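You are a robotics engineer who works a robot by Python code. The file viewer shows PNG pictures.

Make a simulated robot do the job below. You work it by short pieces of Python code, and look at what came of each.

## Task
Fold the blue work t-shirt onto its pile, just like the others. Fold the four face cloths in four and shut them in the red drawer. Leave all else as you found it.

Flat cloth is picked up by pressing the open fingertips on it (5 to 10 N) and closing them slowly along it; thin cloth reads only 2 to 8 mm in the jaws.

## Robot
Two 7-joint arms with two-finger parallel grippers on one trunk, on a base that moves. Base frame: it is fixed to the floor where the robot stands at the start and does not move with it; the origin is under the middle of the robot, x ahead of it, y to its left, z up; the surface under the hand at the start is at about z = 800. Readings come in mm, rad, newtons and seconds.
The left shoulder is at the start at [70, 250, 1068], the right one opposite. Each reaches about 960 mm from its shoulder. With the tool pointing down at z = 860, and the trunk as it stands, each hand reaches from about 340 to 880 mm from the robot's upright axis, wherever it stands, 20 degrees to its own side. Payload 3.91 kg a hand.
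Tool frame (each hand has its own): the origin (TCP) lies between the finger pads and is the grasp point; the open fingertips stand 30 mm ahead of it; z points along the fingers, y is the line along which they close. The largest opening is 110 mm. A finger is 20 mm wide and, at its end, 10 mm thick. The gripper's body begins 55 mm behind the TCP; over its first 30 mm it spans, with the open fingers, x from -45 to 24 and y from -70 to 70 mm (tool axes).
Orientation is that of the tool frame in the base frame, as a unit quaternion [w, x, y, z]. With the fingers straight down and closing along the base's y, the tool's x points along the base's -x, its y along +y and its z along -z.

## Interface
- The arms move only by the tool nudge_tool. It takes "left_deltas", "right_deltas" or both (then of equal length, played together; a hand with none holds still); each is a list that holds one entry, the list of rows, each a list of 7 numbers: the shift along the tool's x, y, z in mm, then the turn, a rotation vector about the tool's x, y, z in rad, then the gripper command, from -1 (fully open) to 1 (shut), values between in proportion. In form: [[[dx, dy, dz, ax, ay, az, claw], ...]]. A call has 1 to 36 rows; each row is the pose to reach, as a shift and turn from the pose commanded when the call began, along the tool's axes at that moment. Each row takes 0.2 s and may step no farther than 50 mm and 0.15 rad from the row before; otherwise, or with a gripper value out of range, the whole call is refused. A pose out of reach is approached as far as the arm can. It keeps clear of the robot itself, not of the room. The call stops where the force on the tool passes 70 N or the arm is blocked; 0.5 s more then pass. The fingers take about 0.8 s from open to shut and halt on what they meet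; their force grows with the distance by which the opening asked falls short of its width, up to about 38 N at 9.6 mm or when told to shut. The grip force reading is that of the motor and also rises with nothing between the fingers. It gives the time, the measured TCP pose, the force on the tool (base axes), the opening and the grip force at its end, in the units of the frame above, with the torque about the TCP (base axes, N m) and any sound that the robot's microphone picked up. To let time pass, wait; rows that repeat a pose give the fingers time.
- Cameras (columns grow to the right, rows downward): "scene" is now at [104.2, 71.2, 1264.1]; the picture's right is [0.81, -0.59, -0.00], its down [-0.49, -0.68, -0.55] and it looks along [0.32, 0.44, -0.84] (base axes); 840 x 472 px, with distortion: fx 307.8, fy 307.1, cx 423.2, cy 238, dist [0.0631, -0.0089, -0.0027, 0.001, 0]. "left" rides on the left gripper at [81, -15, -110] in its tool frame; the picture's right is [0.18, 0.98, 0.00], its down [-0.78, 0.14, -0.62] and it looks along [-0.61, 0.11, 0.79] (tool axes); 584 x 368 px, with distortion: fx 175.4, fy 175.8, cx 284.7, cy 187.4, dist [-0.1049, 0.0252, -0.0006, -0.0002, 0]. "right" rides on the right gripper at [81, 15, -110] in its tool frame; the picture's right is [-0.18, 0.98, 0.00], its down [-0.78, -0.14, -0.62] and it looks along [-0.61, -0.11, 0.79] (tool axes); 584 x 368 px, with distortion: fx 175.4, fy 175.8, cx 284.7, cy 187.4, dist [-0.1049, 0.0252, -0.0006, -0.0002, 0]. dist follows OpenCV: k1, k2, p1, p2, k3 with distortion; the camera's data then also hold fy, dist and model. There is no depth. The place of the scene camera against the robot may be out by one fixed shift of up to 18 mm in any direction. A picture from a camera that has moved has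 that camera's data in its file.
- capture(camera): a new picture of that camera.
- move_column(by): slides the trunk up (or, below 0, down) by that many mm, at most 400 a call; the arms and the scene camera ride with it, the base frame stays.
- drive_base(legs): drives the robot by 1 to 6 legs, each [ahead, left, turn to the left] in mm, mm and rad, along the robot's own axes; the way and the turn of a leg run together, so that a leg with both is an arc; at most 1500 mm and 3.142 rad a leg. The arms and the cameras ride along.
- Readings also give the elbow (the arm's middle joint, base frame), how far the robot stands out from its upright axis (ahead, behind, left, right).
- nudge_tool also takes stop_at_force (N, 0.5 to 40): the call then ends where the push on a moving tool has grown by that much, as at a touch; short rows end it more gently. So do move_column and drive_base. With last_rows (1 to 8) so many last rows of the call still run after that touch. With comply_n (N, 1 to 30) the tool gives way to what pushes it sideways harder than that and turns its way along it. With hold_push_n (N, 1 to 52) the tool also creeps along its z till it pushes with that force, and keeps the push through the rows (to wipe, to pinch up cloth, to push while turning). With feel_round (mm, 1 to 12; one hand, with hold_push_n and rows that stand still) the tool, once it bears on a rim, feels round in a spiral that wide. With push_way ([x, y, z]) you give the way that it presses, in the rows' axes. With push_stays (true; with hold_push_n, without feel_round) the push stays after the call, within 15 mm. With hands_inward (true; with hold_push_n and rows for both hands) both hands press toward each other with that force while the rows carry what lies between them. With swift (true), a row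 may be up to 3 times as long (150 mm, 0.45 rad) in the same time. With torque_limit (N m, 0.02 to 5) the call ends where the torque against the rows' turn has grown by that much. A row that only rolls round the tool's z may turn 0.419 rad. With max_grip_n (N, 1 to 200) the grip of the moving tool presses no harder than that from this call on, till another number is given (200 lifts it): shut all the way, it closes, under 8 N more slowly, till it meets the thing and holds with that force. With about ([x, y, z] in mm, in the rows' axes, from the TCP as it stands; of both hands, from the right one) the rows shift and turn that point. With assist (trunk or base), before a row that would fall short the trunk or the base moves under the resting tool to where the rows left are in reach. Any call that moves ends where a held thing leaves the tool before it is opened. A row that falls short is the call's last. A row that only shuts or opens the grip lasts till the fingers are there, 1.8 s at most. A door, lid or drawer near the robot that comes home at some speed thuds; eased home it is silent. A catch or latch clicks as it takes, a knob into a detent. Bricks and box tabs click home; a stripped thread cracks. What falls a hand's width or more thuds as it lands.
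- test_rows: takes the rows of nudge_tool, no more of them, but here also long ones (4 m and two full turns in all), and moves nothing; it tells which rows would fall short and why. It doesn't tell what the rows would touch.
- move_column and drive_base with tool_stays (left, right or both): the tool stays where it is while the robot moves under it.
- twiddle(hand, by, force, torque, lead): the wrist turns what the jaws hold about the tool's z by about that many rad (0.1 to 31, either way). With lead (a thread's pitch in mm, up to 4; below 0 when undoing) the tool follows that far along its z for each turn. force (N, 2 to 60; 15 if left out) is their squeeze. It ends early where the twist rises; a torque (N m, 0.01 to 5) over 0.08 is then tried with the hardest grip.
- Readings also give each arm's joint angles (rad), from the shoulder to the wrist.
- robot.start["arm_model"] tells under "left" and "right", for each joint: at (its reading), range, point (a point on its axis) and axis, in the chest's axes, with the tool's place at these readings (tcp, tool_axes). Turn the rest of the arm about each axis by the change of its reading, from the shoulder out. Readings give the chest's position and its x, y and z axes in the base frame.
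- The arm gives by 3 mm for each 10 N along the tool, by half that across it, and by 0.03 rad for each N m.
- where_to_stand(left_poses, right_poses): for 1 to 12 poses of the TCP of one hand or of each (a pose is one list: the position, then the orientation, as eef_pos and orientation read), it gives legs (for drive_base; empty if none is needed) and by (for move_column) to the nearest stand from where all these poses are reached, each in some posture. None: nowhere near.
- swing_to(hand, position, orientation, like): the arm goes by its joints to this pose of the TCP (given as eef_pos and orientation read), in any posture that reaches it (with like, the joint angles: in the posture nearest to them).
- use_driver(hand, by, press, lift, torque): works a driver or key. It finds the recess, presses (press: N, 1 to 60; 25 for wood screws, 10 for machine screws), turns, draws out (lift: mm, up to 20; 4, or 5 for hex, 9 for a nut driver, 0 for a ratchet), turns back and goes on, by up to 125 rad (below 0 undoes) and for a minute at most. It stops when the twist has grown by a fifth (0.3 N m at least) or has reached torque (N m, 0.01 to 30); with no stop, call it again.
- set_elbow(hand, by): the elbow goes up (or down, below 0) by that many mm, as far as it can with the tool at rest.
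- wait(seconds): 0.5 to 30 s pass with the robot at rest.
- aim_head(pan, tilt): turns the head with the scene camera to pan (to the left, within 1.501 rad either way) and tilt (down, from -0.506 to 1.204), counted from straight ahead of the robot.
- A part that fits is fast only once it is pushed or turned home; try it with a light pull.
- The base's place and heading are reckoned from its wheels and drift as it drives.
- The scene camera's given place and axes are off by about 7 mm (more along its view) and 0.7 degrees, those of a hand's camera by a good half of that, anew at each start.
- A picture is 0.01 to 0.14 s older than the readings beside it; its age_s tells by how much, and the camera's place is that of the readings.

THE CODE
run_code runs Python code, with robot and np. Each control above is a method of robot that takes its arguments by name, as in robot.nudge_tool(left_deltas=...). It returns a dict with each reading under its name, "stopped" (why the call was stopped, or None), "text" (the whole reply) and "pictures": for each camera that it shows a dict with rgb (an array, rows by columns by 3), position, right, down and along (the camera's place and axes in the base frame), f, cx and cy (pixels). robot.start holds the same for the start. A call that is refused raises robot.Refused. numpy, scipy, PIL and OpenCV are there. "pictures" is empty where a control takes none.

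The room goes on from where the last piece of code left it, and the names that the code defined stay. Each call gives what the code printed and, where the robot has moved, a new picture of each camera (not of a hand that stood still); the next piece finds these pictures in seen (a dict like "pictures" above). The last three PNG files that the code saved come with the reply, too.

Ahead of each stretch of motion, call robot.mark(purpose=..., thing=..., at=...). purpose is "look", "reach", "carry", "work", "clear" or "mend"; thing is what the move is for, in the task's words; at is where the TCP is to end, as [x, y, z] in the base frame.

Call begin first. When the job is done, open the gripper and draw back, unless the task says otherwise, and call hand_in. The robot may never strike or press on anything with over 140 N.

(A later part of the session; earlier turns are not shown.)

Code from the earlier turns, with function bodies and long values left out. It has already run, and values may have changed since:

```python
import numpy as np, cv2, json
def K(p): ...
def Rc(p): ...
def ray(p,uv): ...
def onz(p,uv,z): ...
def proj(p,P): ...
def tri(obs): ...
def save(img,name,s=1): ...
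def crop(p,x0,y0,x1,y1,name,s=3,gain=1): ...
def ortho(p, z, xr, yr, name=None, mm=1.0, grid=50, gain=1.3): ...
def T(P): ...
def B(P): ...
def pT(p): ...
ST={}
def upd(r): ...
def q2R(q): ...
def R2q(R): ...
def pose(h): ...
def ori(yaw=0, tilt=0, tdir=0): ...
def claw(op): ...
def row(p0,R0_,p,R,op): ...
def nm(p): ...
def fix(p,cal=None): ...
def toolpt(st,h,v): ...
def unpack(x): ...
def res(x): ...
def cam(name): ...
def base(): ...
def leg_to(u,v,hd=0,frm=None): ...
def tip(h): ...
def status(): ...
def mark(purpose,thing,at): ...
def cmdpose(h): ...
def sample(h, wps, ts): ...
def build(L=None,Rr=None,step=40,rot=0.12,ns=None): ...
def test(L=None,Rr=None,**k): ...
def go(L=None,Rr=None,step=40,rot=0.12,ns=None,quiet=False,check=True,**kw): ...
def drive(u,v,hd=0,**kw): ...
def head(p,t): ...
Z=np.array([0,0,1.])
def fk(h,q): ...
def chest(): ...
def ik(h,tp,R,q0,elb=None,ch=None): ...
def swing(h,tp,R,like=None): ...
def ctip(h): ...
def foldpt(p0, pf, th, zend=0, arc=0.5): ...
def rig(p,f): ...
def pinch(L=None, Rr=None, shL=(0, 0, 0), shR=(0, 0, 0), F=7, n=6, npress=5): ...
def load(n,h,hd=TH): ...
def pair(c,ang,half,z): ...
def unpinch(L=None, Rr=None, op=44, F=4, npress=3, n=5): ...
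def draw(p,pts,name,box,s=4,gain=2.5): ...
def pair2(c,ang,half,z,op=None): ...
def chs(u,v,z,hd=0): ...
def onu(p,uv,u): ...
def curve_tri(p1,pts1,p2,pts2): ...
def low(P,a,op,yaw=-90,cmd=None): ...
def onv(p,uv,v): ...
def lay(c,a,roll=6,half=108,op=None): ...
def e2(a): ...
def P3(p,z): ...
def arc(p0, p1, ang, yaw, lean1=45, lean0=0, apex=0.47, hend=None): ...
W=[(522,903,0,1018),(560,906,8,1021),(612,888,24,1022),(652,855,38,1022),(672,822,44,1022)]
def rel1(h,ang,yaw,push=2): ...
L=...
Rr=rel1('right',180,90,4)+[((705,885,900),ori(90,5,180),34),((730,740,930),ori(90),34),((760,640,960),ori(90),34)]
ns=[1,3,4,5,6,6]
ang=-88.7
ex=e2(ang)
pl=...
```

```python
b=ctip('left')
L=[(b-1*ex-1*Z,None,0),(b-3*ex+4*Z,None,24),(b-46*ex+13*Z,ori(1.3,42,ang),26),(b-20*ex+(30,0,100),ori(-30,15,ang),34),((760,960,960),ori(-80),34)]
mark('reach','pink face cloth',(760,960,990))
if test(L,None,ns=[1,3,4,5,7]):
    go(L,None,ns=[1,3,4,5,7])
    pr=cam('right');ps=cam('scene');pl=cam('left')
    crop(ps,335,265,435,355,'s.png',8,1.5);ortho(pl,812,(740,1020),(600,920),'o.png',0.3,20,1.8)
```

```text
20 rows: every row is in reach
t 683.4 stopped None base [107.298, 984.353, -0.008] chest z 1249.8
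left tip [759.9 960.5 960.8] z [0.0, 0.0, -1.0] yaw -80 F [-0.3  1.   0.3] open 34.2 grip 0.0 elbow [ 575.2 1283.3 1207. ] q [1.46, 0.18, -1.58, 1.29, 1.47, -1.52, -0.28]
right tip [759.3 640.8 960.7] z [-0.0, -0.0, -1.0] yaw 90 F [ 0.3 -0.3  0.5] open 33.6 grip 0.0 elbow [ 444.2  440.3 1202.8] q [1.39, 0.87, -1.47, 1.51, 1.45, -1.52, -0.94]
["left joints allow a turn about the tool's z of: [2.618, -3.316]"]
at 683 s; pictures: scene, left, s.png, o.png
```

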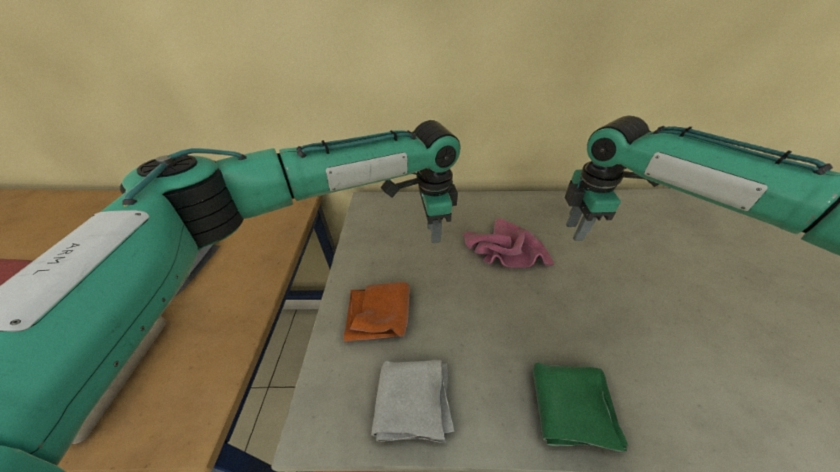

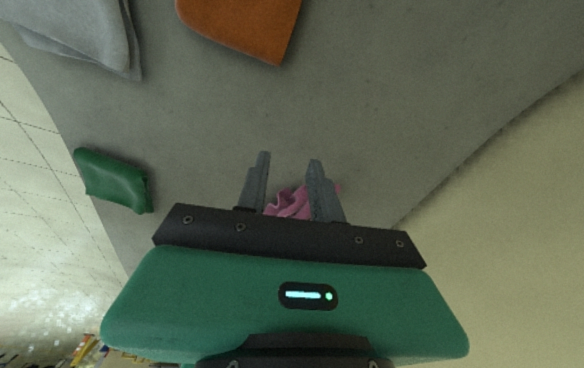

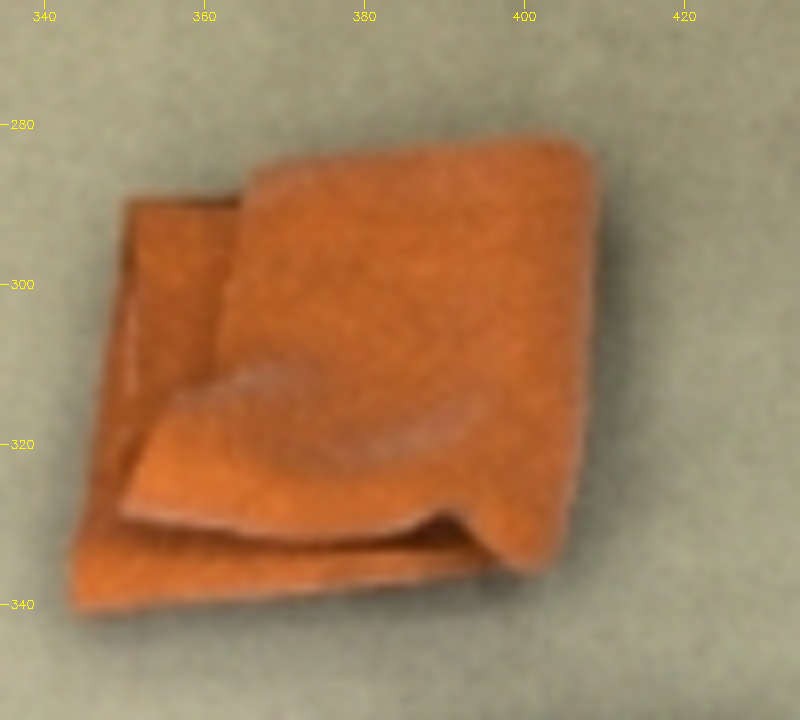

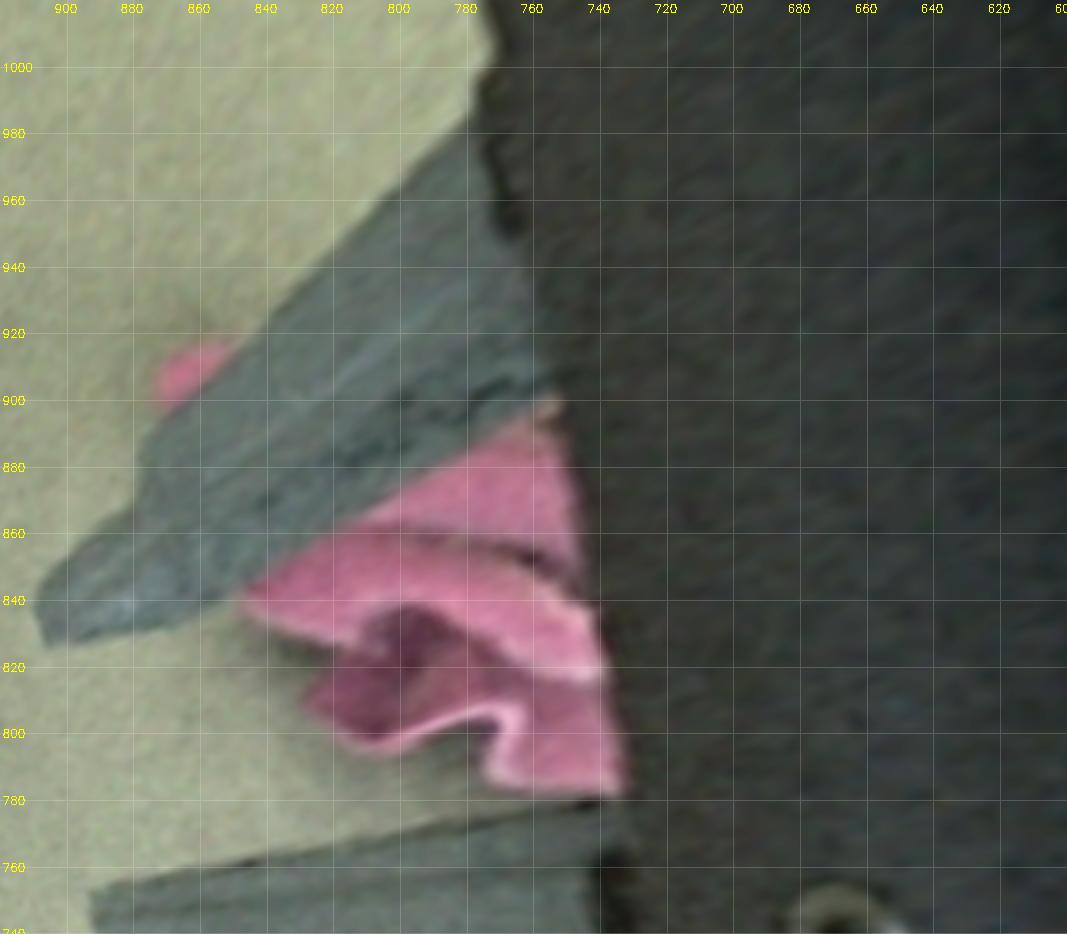

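```python
mark('mend','orange face cloth',(665,1160,900))
go([((710,1080,940),ori(-45,12,-90),40),((668,1165,880),ori(0,35,-90),40)],None,ns=[6,7])
pl2=cam('left');ps=cam('scene')
crop(pl2,170,40,400,220,'l.png',6,2.0);ortho(pl2,815,(540,800),(960,1220),'o.png',0.3,20,1.9)
```

```text
t 686.5 stopped None base [107.298, 984.353, -0.008] chest z 1250.3
left tip [ 668.2 1164.2  878.6] z [0.01, -0.58, -0.82] yaw 0 F [-0.1  0.7  0.4] open 40.0 grip 0.0 elbow [ 402.7 1545.8 1132.2] q [1.06, 0.94, -1.39, 1.76, 1.72, -0.97, 0.64]
right tip [759.2 640.7 960.5] z [-0.0, -0.0, -1.0] yaw 90 F [ 0.5 -1.   0.6] open 33.6 grip 0.0 elbow [ 444.2  440.3 1202.8] q [1.39, 0.87, -1.47, 1.5, 1.46, -1.52, -0.95]
["left joints allow a turn about the tool's z of: [3.491, -2.443]"]
at 687 s; pictures: scene, left, l.png, o.png
```

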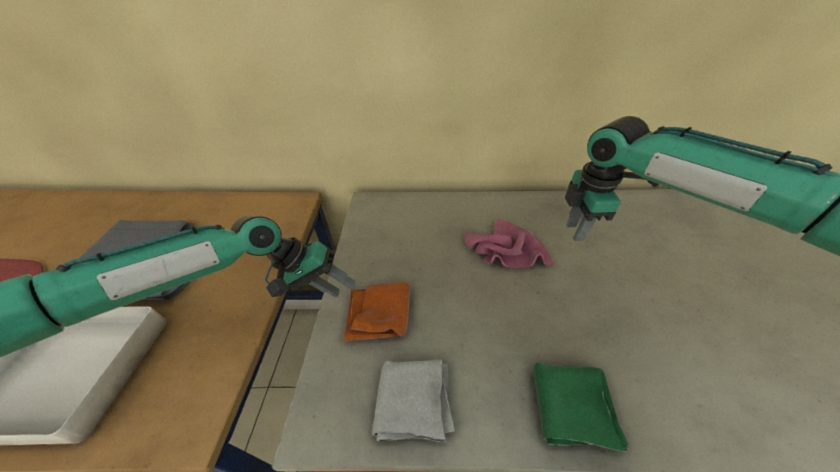

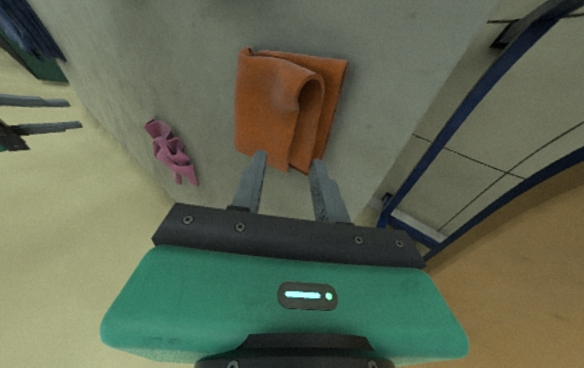

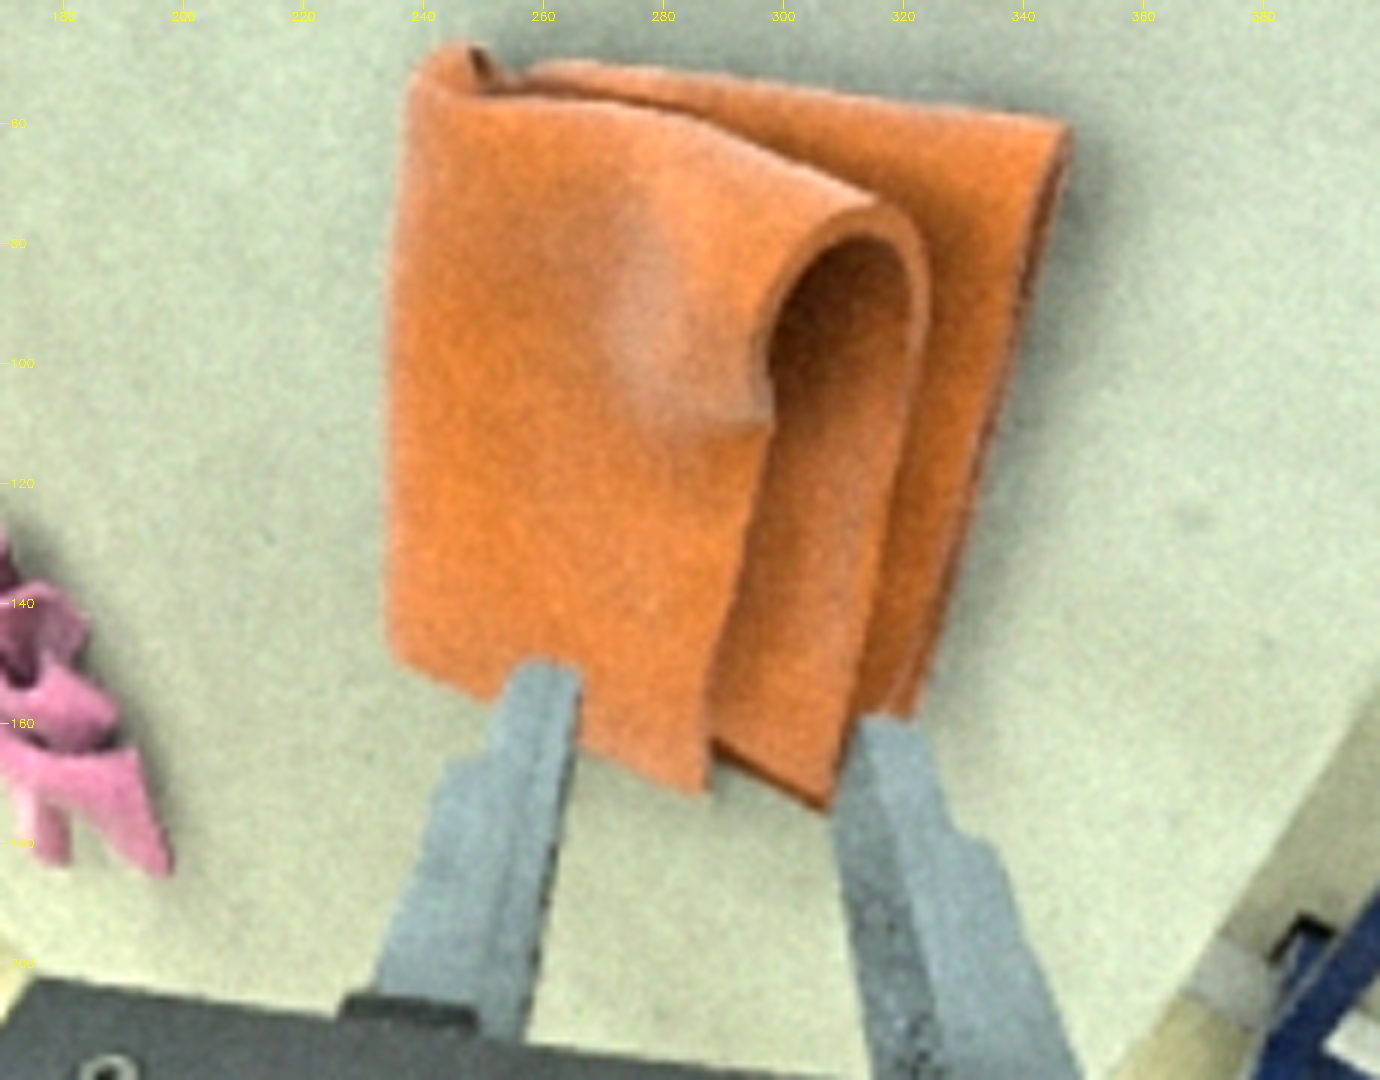

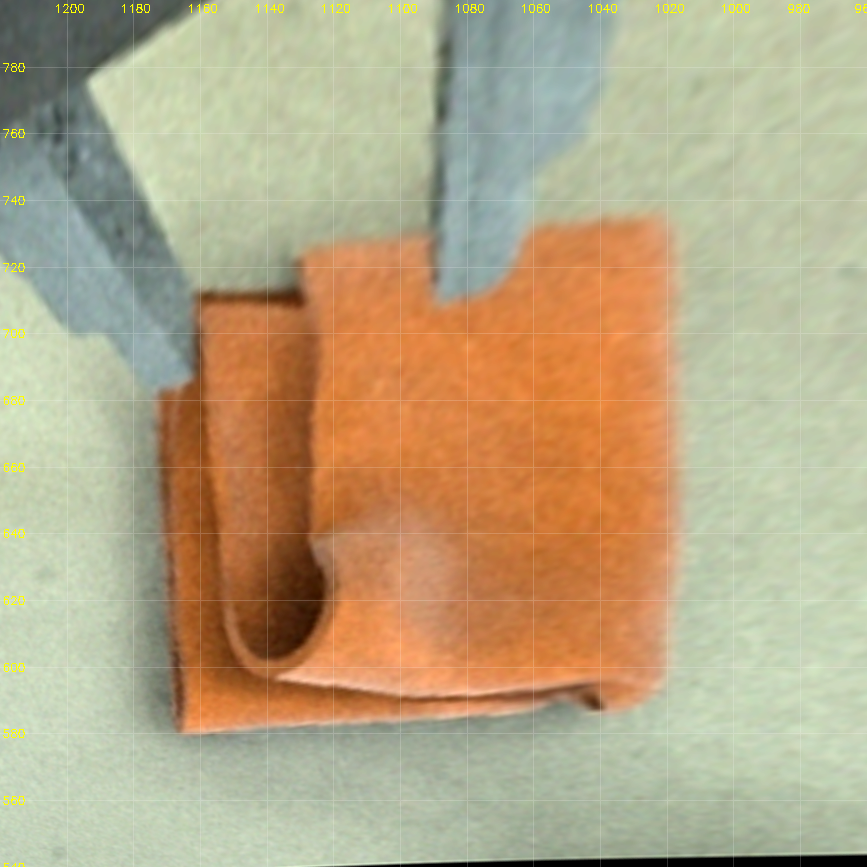

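```python
mark('mend','orange face cloth',(672,1134,842))
go([((672,1124,845),ori(2,6,-90),76),((672,1120,816),ori(2,6,-90),76)],None,ns=[5,3],quiet=True)
t=ctip('left')
go([(t-3*Z,),(None,),(t-3*Z+(-3,14.5,0),ori(2,8.5,-90),47),(None,)],None,ns=[1,5,7,1],hold_push_n=3)
pl2=cam('left');crop(pl2,170,40,400,220,'l0.png',5,2.0)
t=ctip('left')
go([(t+(0,2,25),),(t+(0,10,75),None,40)],None,ns=[3,3],quiet=True)
pl2=cam('left');ps=cam('scene')
crop(pl2,170,20,400,220,'l.png',5,2.0);ortho(pl2,815,(540,800),(960,1220),'o.png',0.3,20,1.9)
```

```text
t 691.5 stopped None base [107.298, 984.353, -0.008] chest z 1250.4
left tip [ 669.  1133.5  815.6] z [0.01, -0.15, -0.99] yaw 2 F [ 0.1 -0.4  3.5] open 47.0 grip 0.0 elbow [ 476.3 1473.6 1126. ] q [1.17, 0.7, -1.6, 1.72, 1.29, -1.21, 1.1]
right tip [759.5 640.  960.3] z [-0.0, 0.0, -1.0] yaw 90 F [ 0.5 -0.6  0.5] open 33.6 grip 0.1 elbow [ 444.4  440.3 1202.9] q [1.39, 0.87, -1.47, 1.5, 1.45, -1.52, -0.95]
["left joints allow a turn about the tool's z of: [4.014, -1.92]"]
at 693 s; pictures: scene, left, l0.png, l.png, o.png
```

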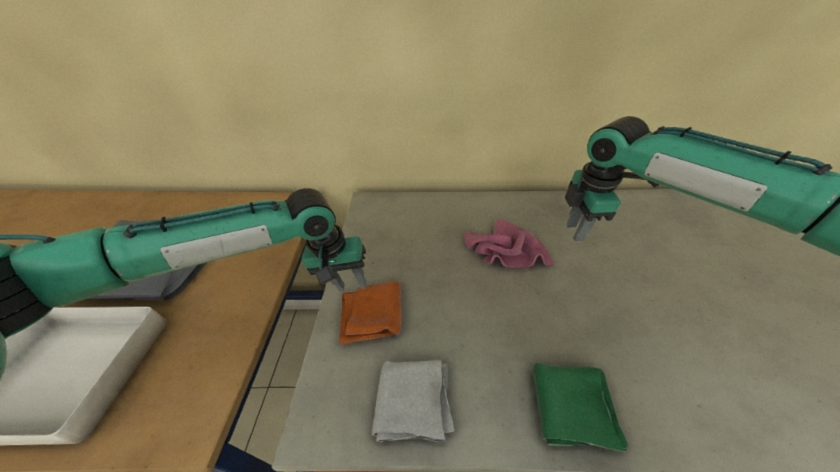

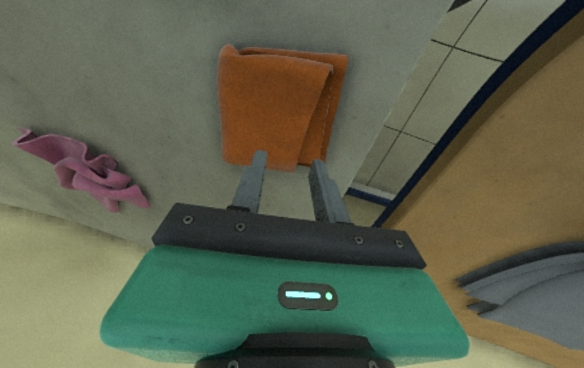

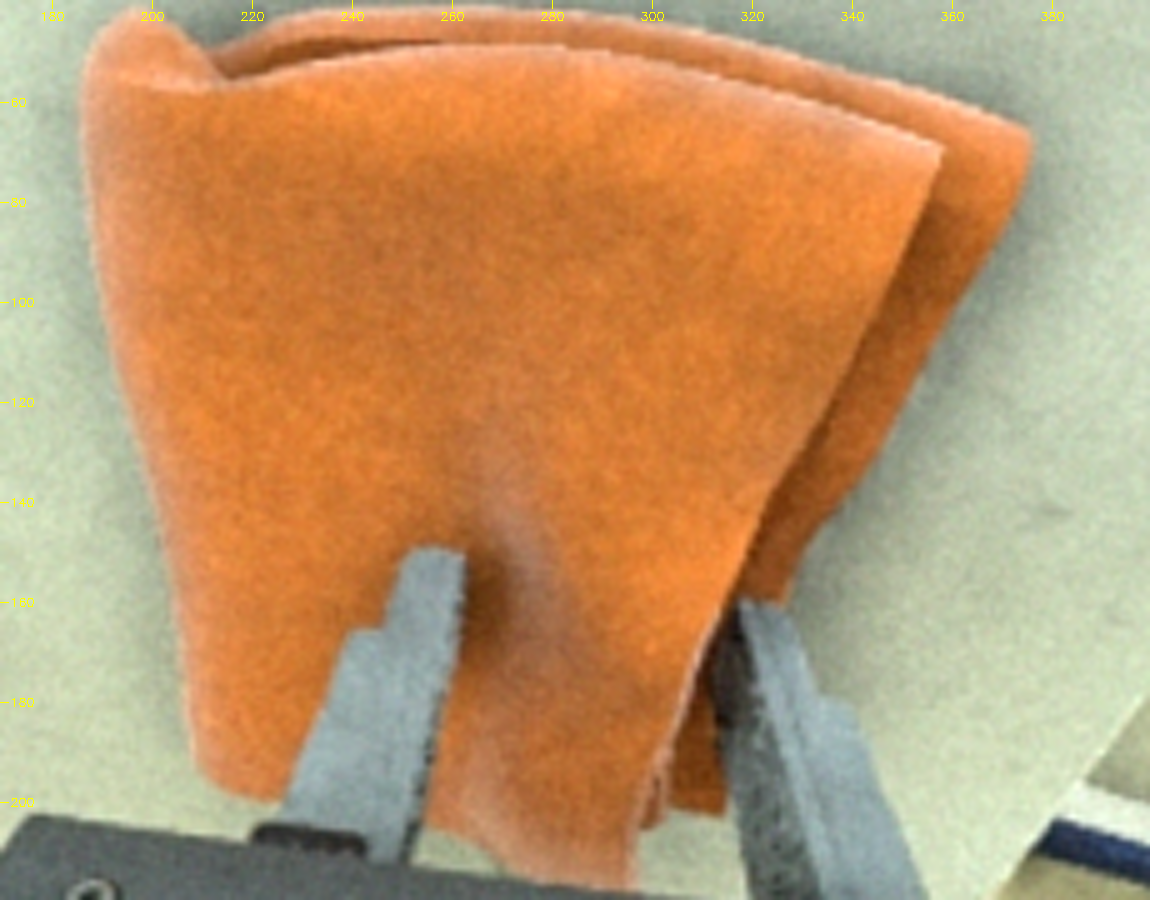

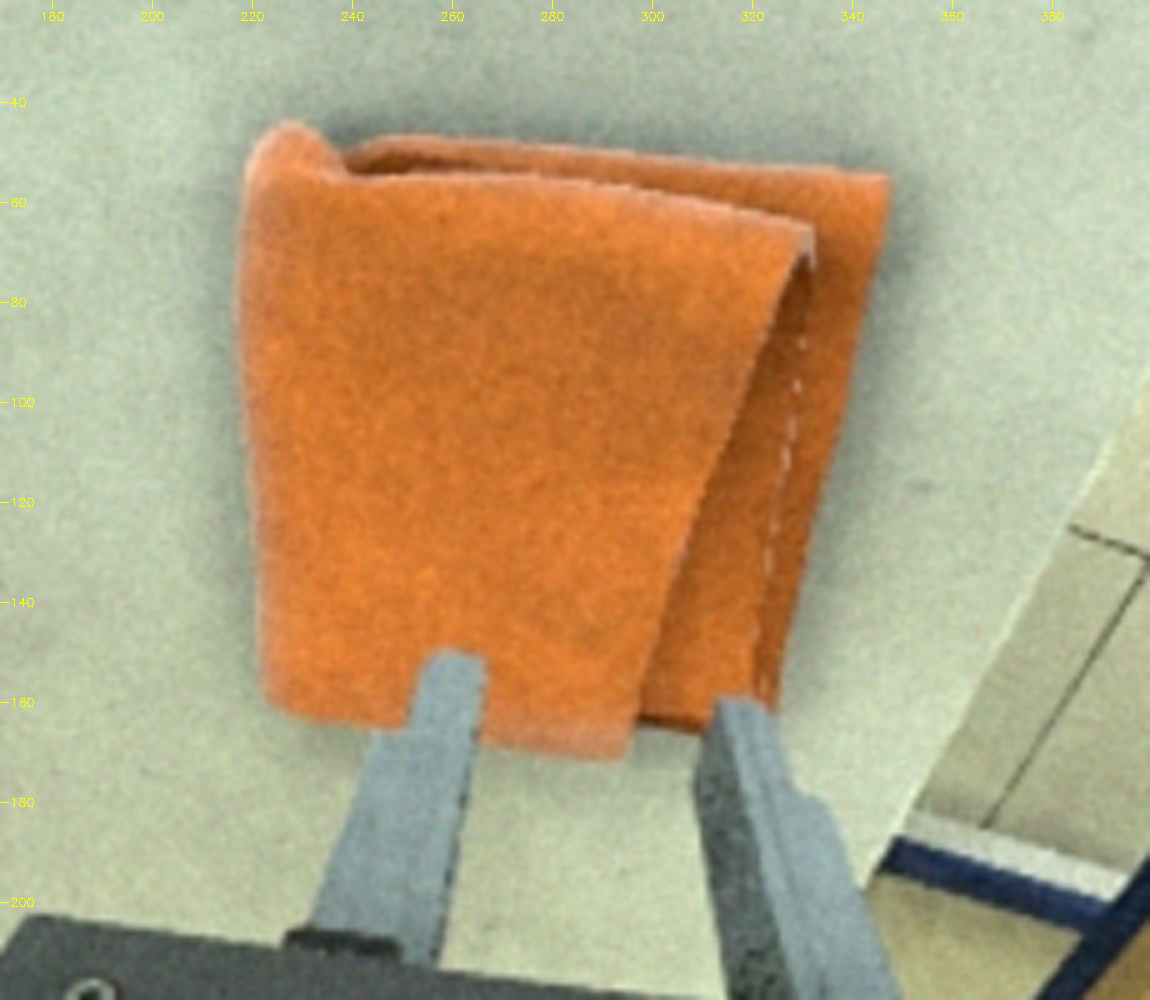

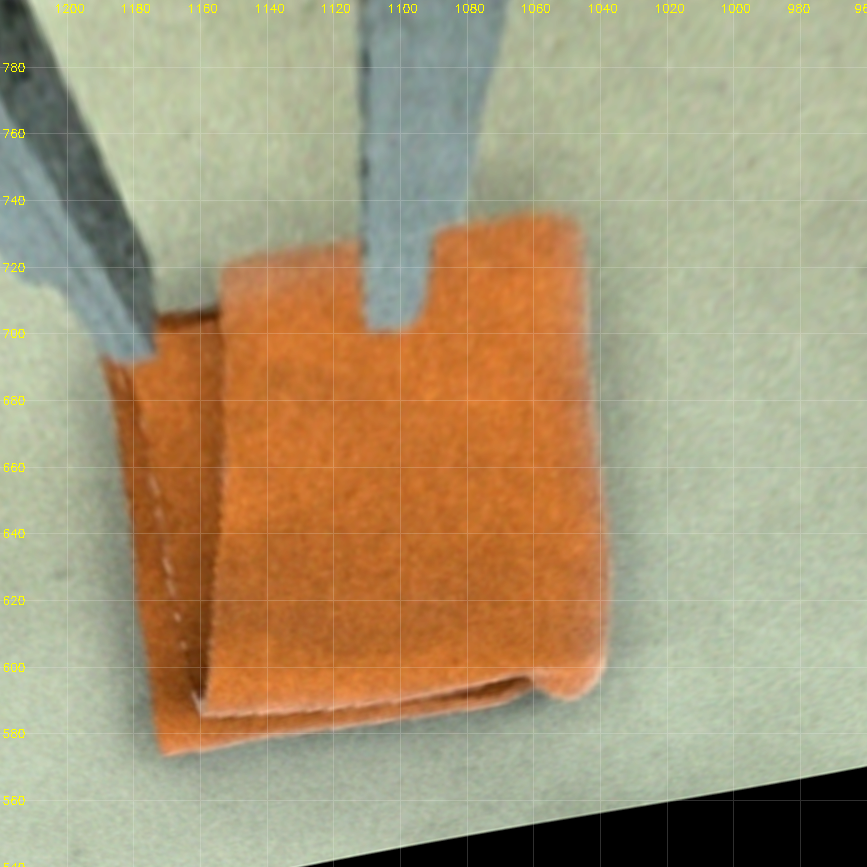

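```python
crop(ps,330,270,420,350,'s.png',12,1.5)
print(tri([(pl2,(294,171)),(ps,(355,286))]),tri([(pl2,(330,66)),(ps,(345,335))]),tri([(pl2,(347,55)),(ps,(339,344))]),tri([(pl2,(223,160)),(ps,(398,282))]))
```

```text
(array([ 712. , 1152.7,  829.4]), [1.3, 1.3]) (array([ 587. , 1157.2,  822. ]), [0.4, 0.4]) (array([ 573.2, 1171. ,  807.8]), [0.7, 0.7]) (array([ 734.3, 1047.2,  814.7]), [0.0, 0.0])
at 693 s; pictures: s.png
```

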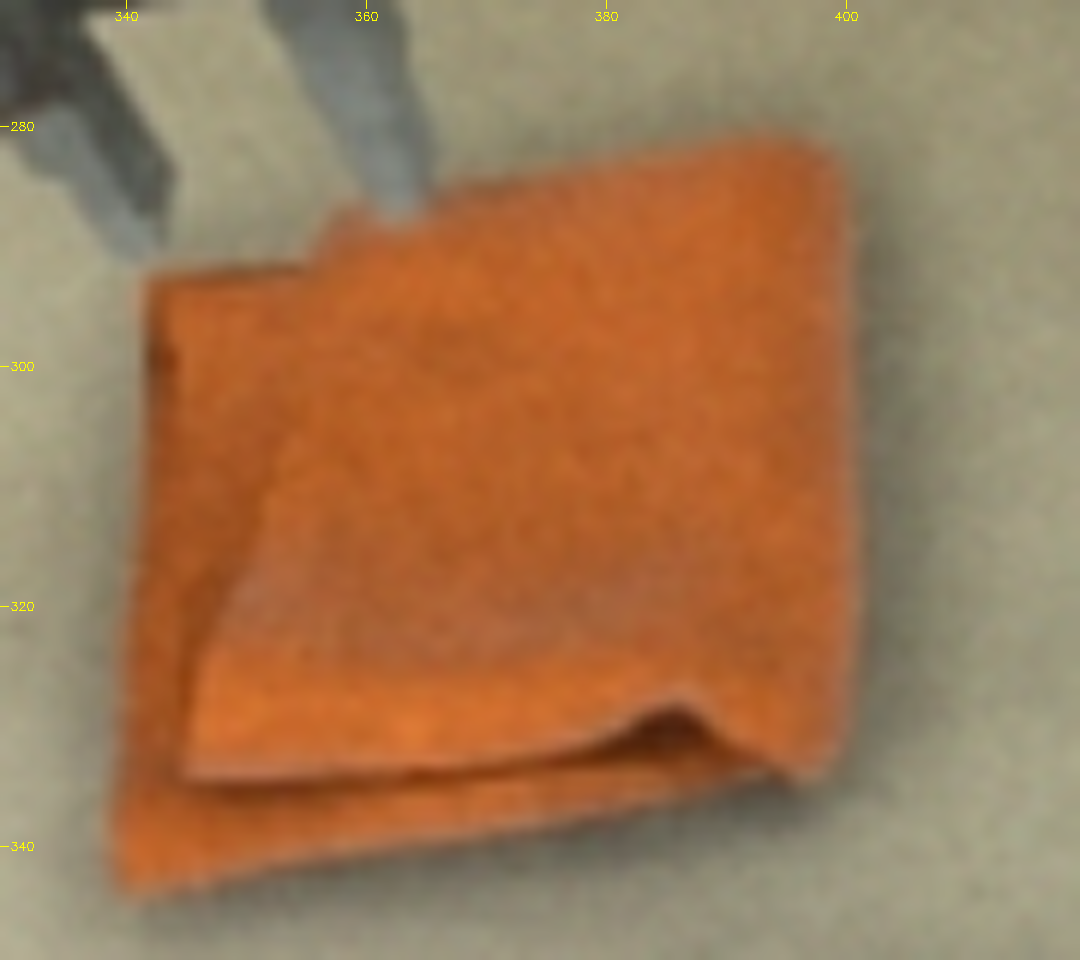

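```python
def lowv(P,a,op,d,yaw,cmd=None):
    # P: tip of the lower pad; fingers lean by a toward direction d
    n=np.cos(np.radians(a))*e2(d)+np.sin(np.radians(a))*Z
    return (np.array(P,float)+op/2*n,ori(yaw,a,d),op if cmd is None else cmd)
mark('mend','orange face cloth',(704,1162,838))
W=[lowv((699,1182,840),50,32,-82,8),lowv((701,1170,821),54,32,-82,8),lowv((705,1136,820),54,32,-82,8),lowv((705,1136,820),54,3,-82,8,0),(None,None,0)]
go(W,None,ns=[7,2,4,4,2])
pl2=cam('left');crop(pl2,170,40,400,220,'l0.png',5,2.0)
if ST['left_opening']>1.0:
    t=ctip('left');d=np.array([-9,29,0.])
    go([(t+d,None,0),(t+d+(0,0,3),None,12),(t+d+(-3,30,10),None,14),(t+d+(20,10,90),ori(-20,25,-82),34)],None,ns=[5,3,3,5])
    pl2=cam('left');ps=cam('scene')
    crop(ps,325,270,420,350,'s.png',10,1.5);ortho(pl2,818,(540,800),(980,1240),'o.png',0.3,20,1.9)
```

```text
t 697.4 stopped None base [107.298, 984.353, -0.008] chest z 1250.9
left tip [ 704.9 1135.   821.6] z [0.11, -0.8, -0.59] yaw 8 F [-0.6  0.9  3.2] open 4.2 grip 37.8 elbow [ 390.  1518.4 1061.1] q [0.81, 0.84, -1.23, 1.52, 2.02, -0.77, 0.29]
right tip [759.5 640.4 960.4] z [-0.0, -0.0, -1.0] yaw 90 F [ 0.5 -0.9  0.6] open 33.6 grip 0.0 elbow [ 444.7  441.4 1204.1] q [1.39, 0.87, -1.47, 1.5, 1.45, -1.52, -0.95]
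["left joints allow a turn about the tool's z of: [3.316, -3.142]"]
t 701.0 stopped None base [107.259, 984.261, -0.008] chest z 1250.2
left tip [ 716.2 1174.   911.7] z [0.06, -0.41, -0.91] yaw -22 F [-0.1  0.7  0.2] open 33.9 grip 0.0 elbow [ 436.4 1525.1 1149.1] q [1.18, 0.87, -1.38, 1.71, 1.56, -1.13, 0.42]
right tip [759.8 640.1 960.2] z [-0.0, 0.0, -1.0] yaw 90 F [ 0.7 -0.7  0.6] open 33.6 grip 0.1 elbow [ 444.5  440.2 1202.8] q [1.39, 0.87, -1.47, 1.5, 1.45, -1.52, -0.95]
["left joints allow a turn about the tool's z of: [3.316, -2.618]"]
at 701 s; pictures: scene, left, l0.png, s.png, o.png
```

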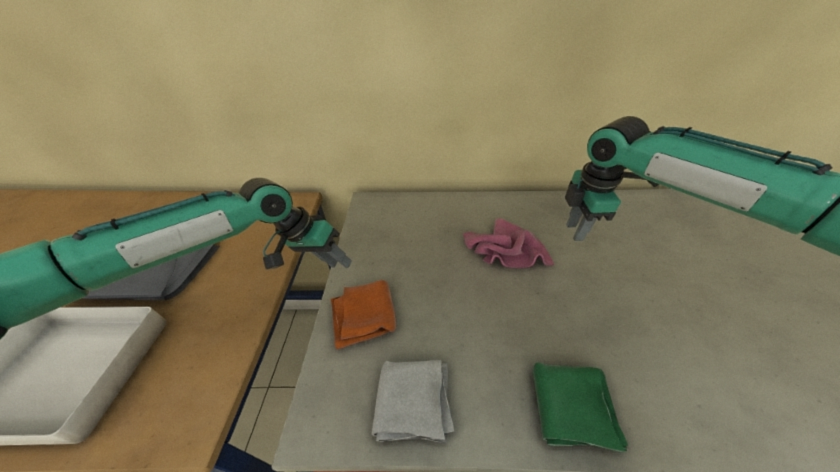

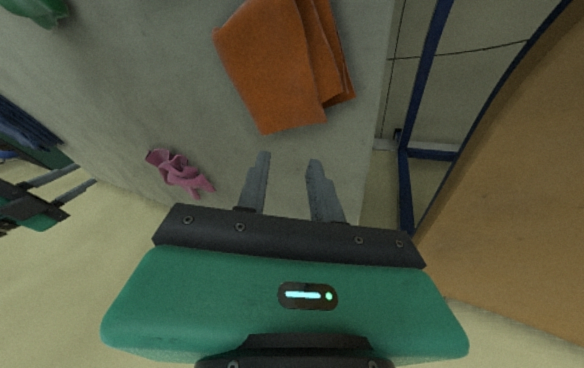

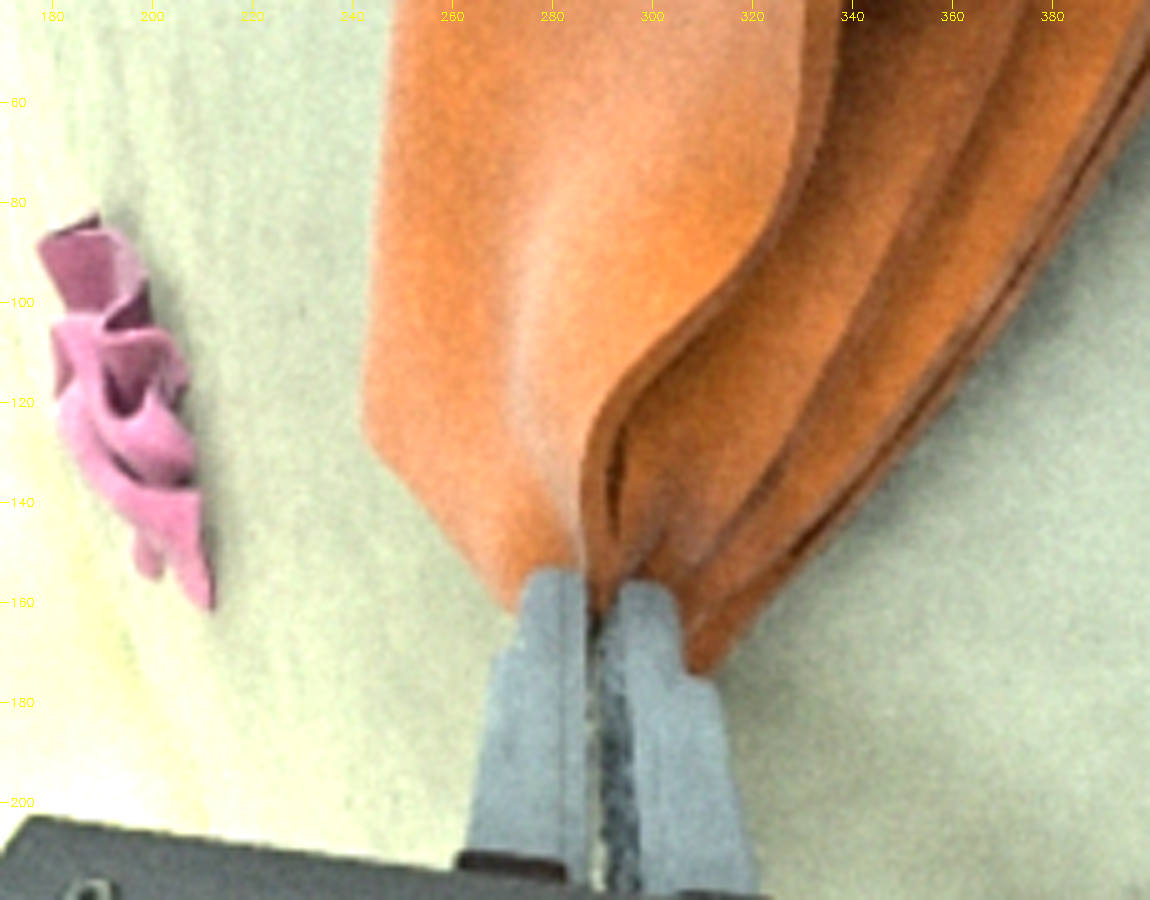

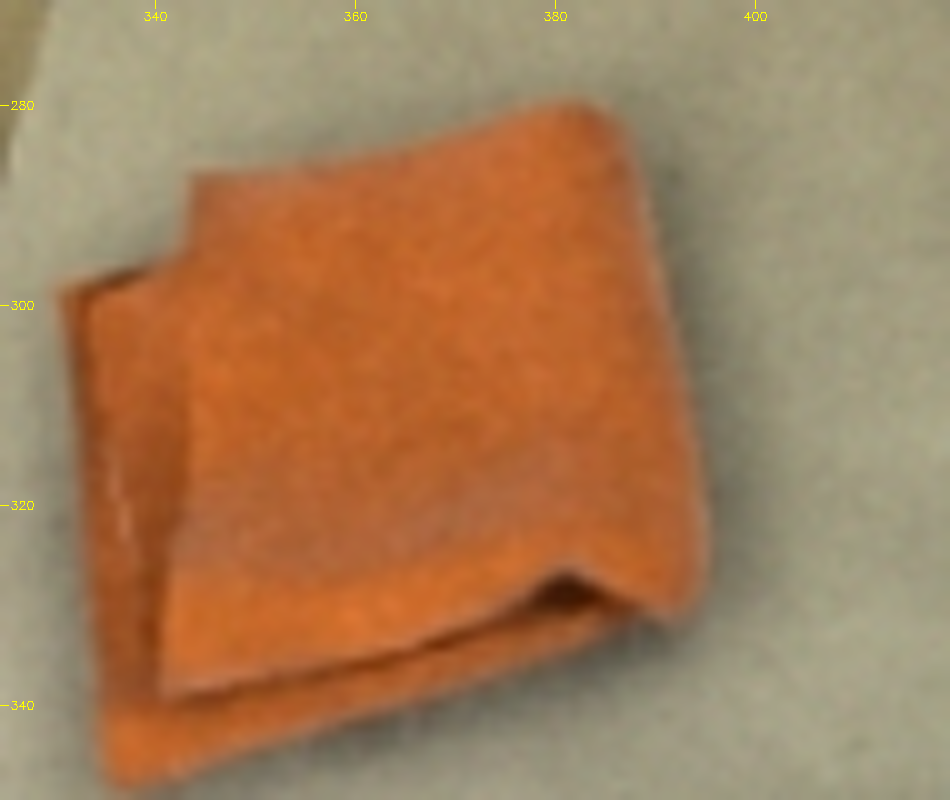

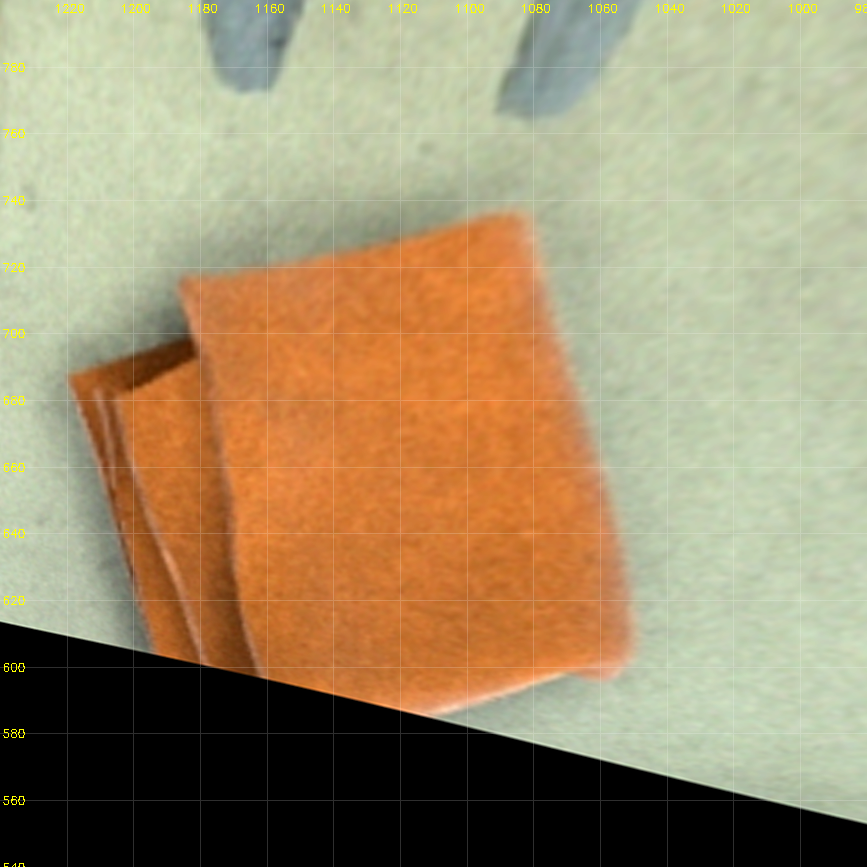

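```python
crop(pl2,200,0,380,150,'l.png',8,2.0)
curve_tri(ps,[(343.5,288),(343,300),(342.5,312),(341.5,325)],pl2,[(325,122),(318,95),(313,70),(306,40),(297,0)])
print(tri([(pl2,(325,122)),(ps,(344,287))]),tri([(pl2,(355,96)),(ps,(330.5,299))]))
```

```text
(343.5, 288) [325. 122.] [ 717. 1184.  817.] [0.1, 0.1]
(343, 300) [317.  92.] [ 680. 1178.  820.] [0.0, 0.0]
(342.5, 312) [311.  59.] [ 647. 1173.  819.] [0.1, 0.1]
(341.5, 325) [301.  18.] [ 612. 1169.  822.] [0.1, 0.1]
(array([ 718. , 1183.5,  817.3]), [1.5, 1.5]) (array([ 692.3, 1216.1,  803. ]), [1.9, 1.9])
at 701 s; pictures: l.png
```

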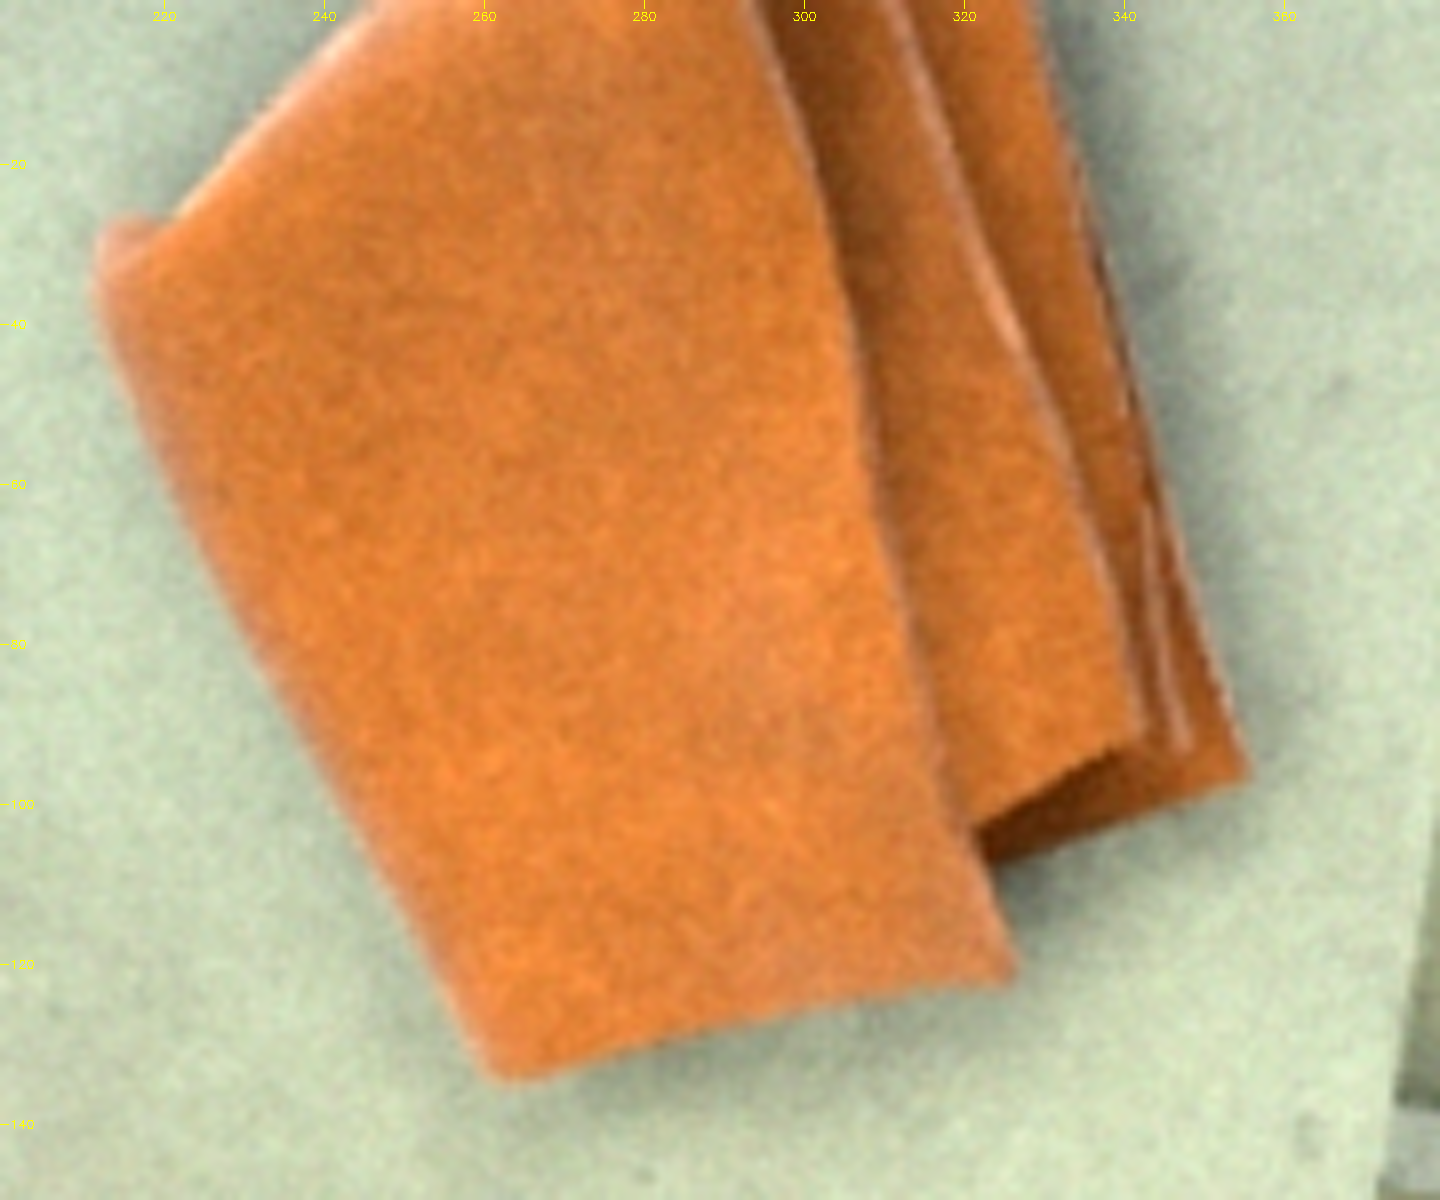

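```python
ang=104.;ex=e2(ang)
c=P3((624,1189),819)-23*ex
mark('mend','orange face cloth',c+30*Z)
go([(c+30*Z,ori(14,-6,ang),46),(c,ori(14,-6,ang),46)],None,ns=[7,3],quiet=True)
pinch(True,None,shL=-18*ex,F=3,n=7,npress=4)
pl=cam('left');crop(pl,200,60,380,220,'l0.png',5,1.9)
t=tip('left')
go([(t-8*ex+35*Z,None,0)],None,ns=[3])
pl=cam('left');crop(pl,180,40,400,220,'l.png',5,1.9)
```

```text
t 707.0 stopped None base [107.298, 984.353, -0.008] chest z 1250.7
left tip [ 633.2 1148.2  815.4] z [0.02, -0.11, -0.99] yaw 14 F [-0.8  1.4  2.9] open 9.0 grip 37.9 elbow [ 453.6 1491.8 1110.9] q [1.09, 0.75, -1.53, 1.84, 1.18, -1.28, 1.36]
right tip [759.5 640.3 960.3] z [-0.0, 0.0, -1.0] yaw 90 F [ 0.5 -0.8  0.6] open 33.6 grip 0.1 elbow [ 444.5  440.2 1202.8] q [1.39, 0.87, -1.47, 1.5, 1.45, -1.52, -0.95]
["left joints allow a turn about the tool's z of: [4.363, -1.745]"]
t 708.1 stopped None base [107.298, 984.353, -0.008] chest z 1250.7
left tip [ 635.4 1140.9  850.1] z [0.02, -0.11, -0.99] yaw 14 F [-0.4  0.4 -0.2] open 9.0 grip 37.6 elbow [ 459.8 1491.4 1122.1] q [1.13, 0.75, -1.5, 1.88, 1.22, -1.34, 1.39]
right tip [759.6 640.2 960.3] z [-0.0, 0.0, -1.0] yaw 90 F [ 0.6 -0.8  0.9] open 33.6 grip 0.1 elbow [ 444.5  440.2 1202.8] q [1.39, 0.87, -1.47, 1.5, 1.45, -1.52, -0.95]
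["left joints allow a turn about the tool's z of: [4.363, -2.094]"]
at 708 s; pictures: scene, left, l0.png, l.png
```

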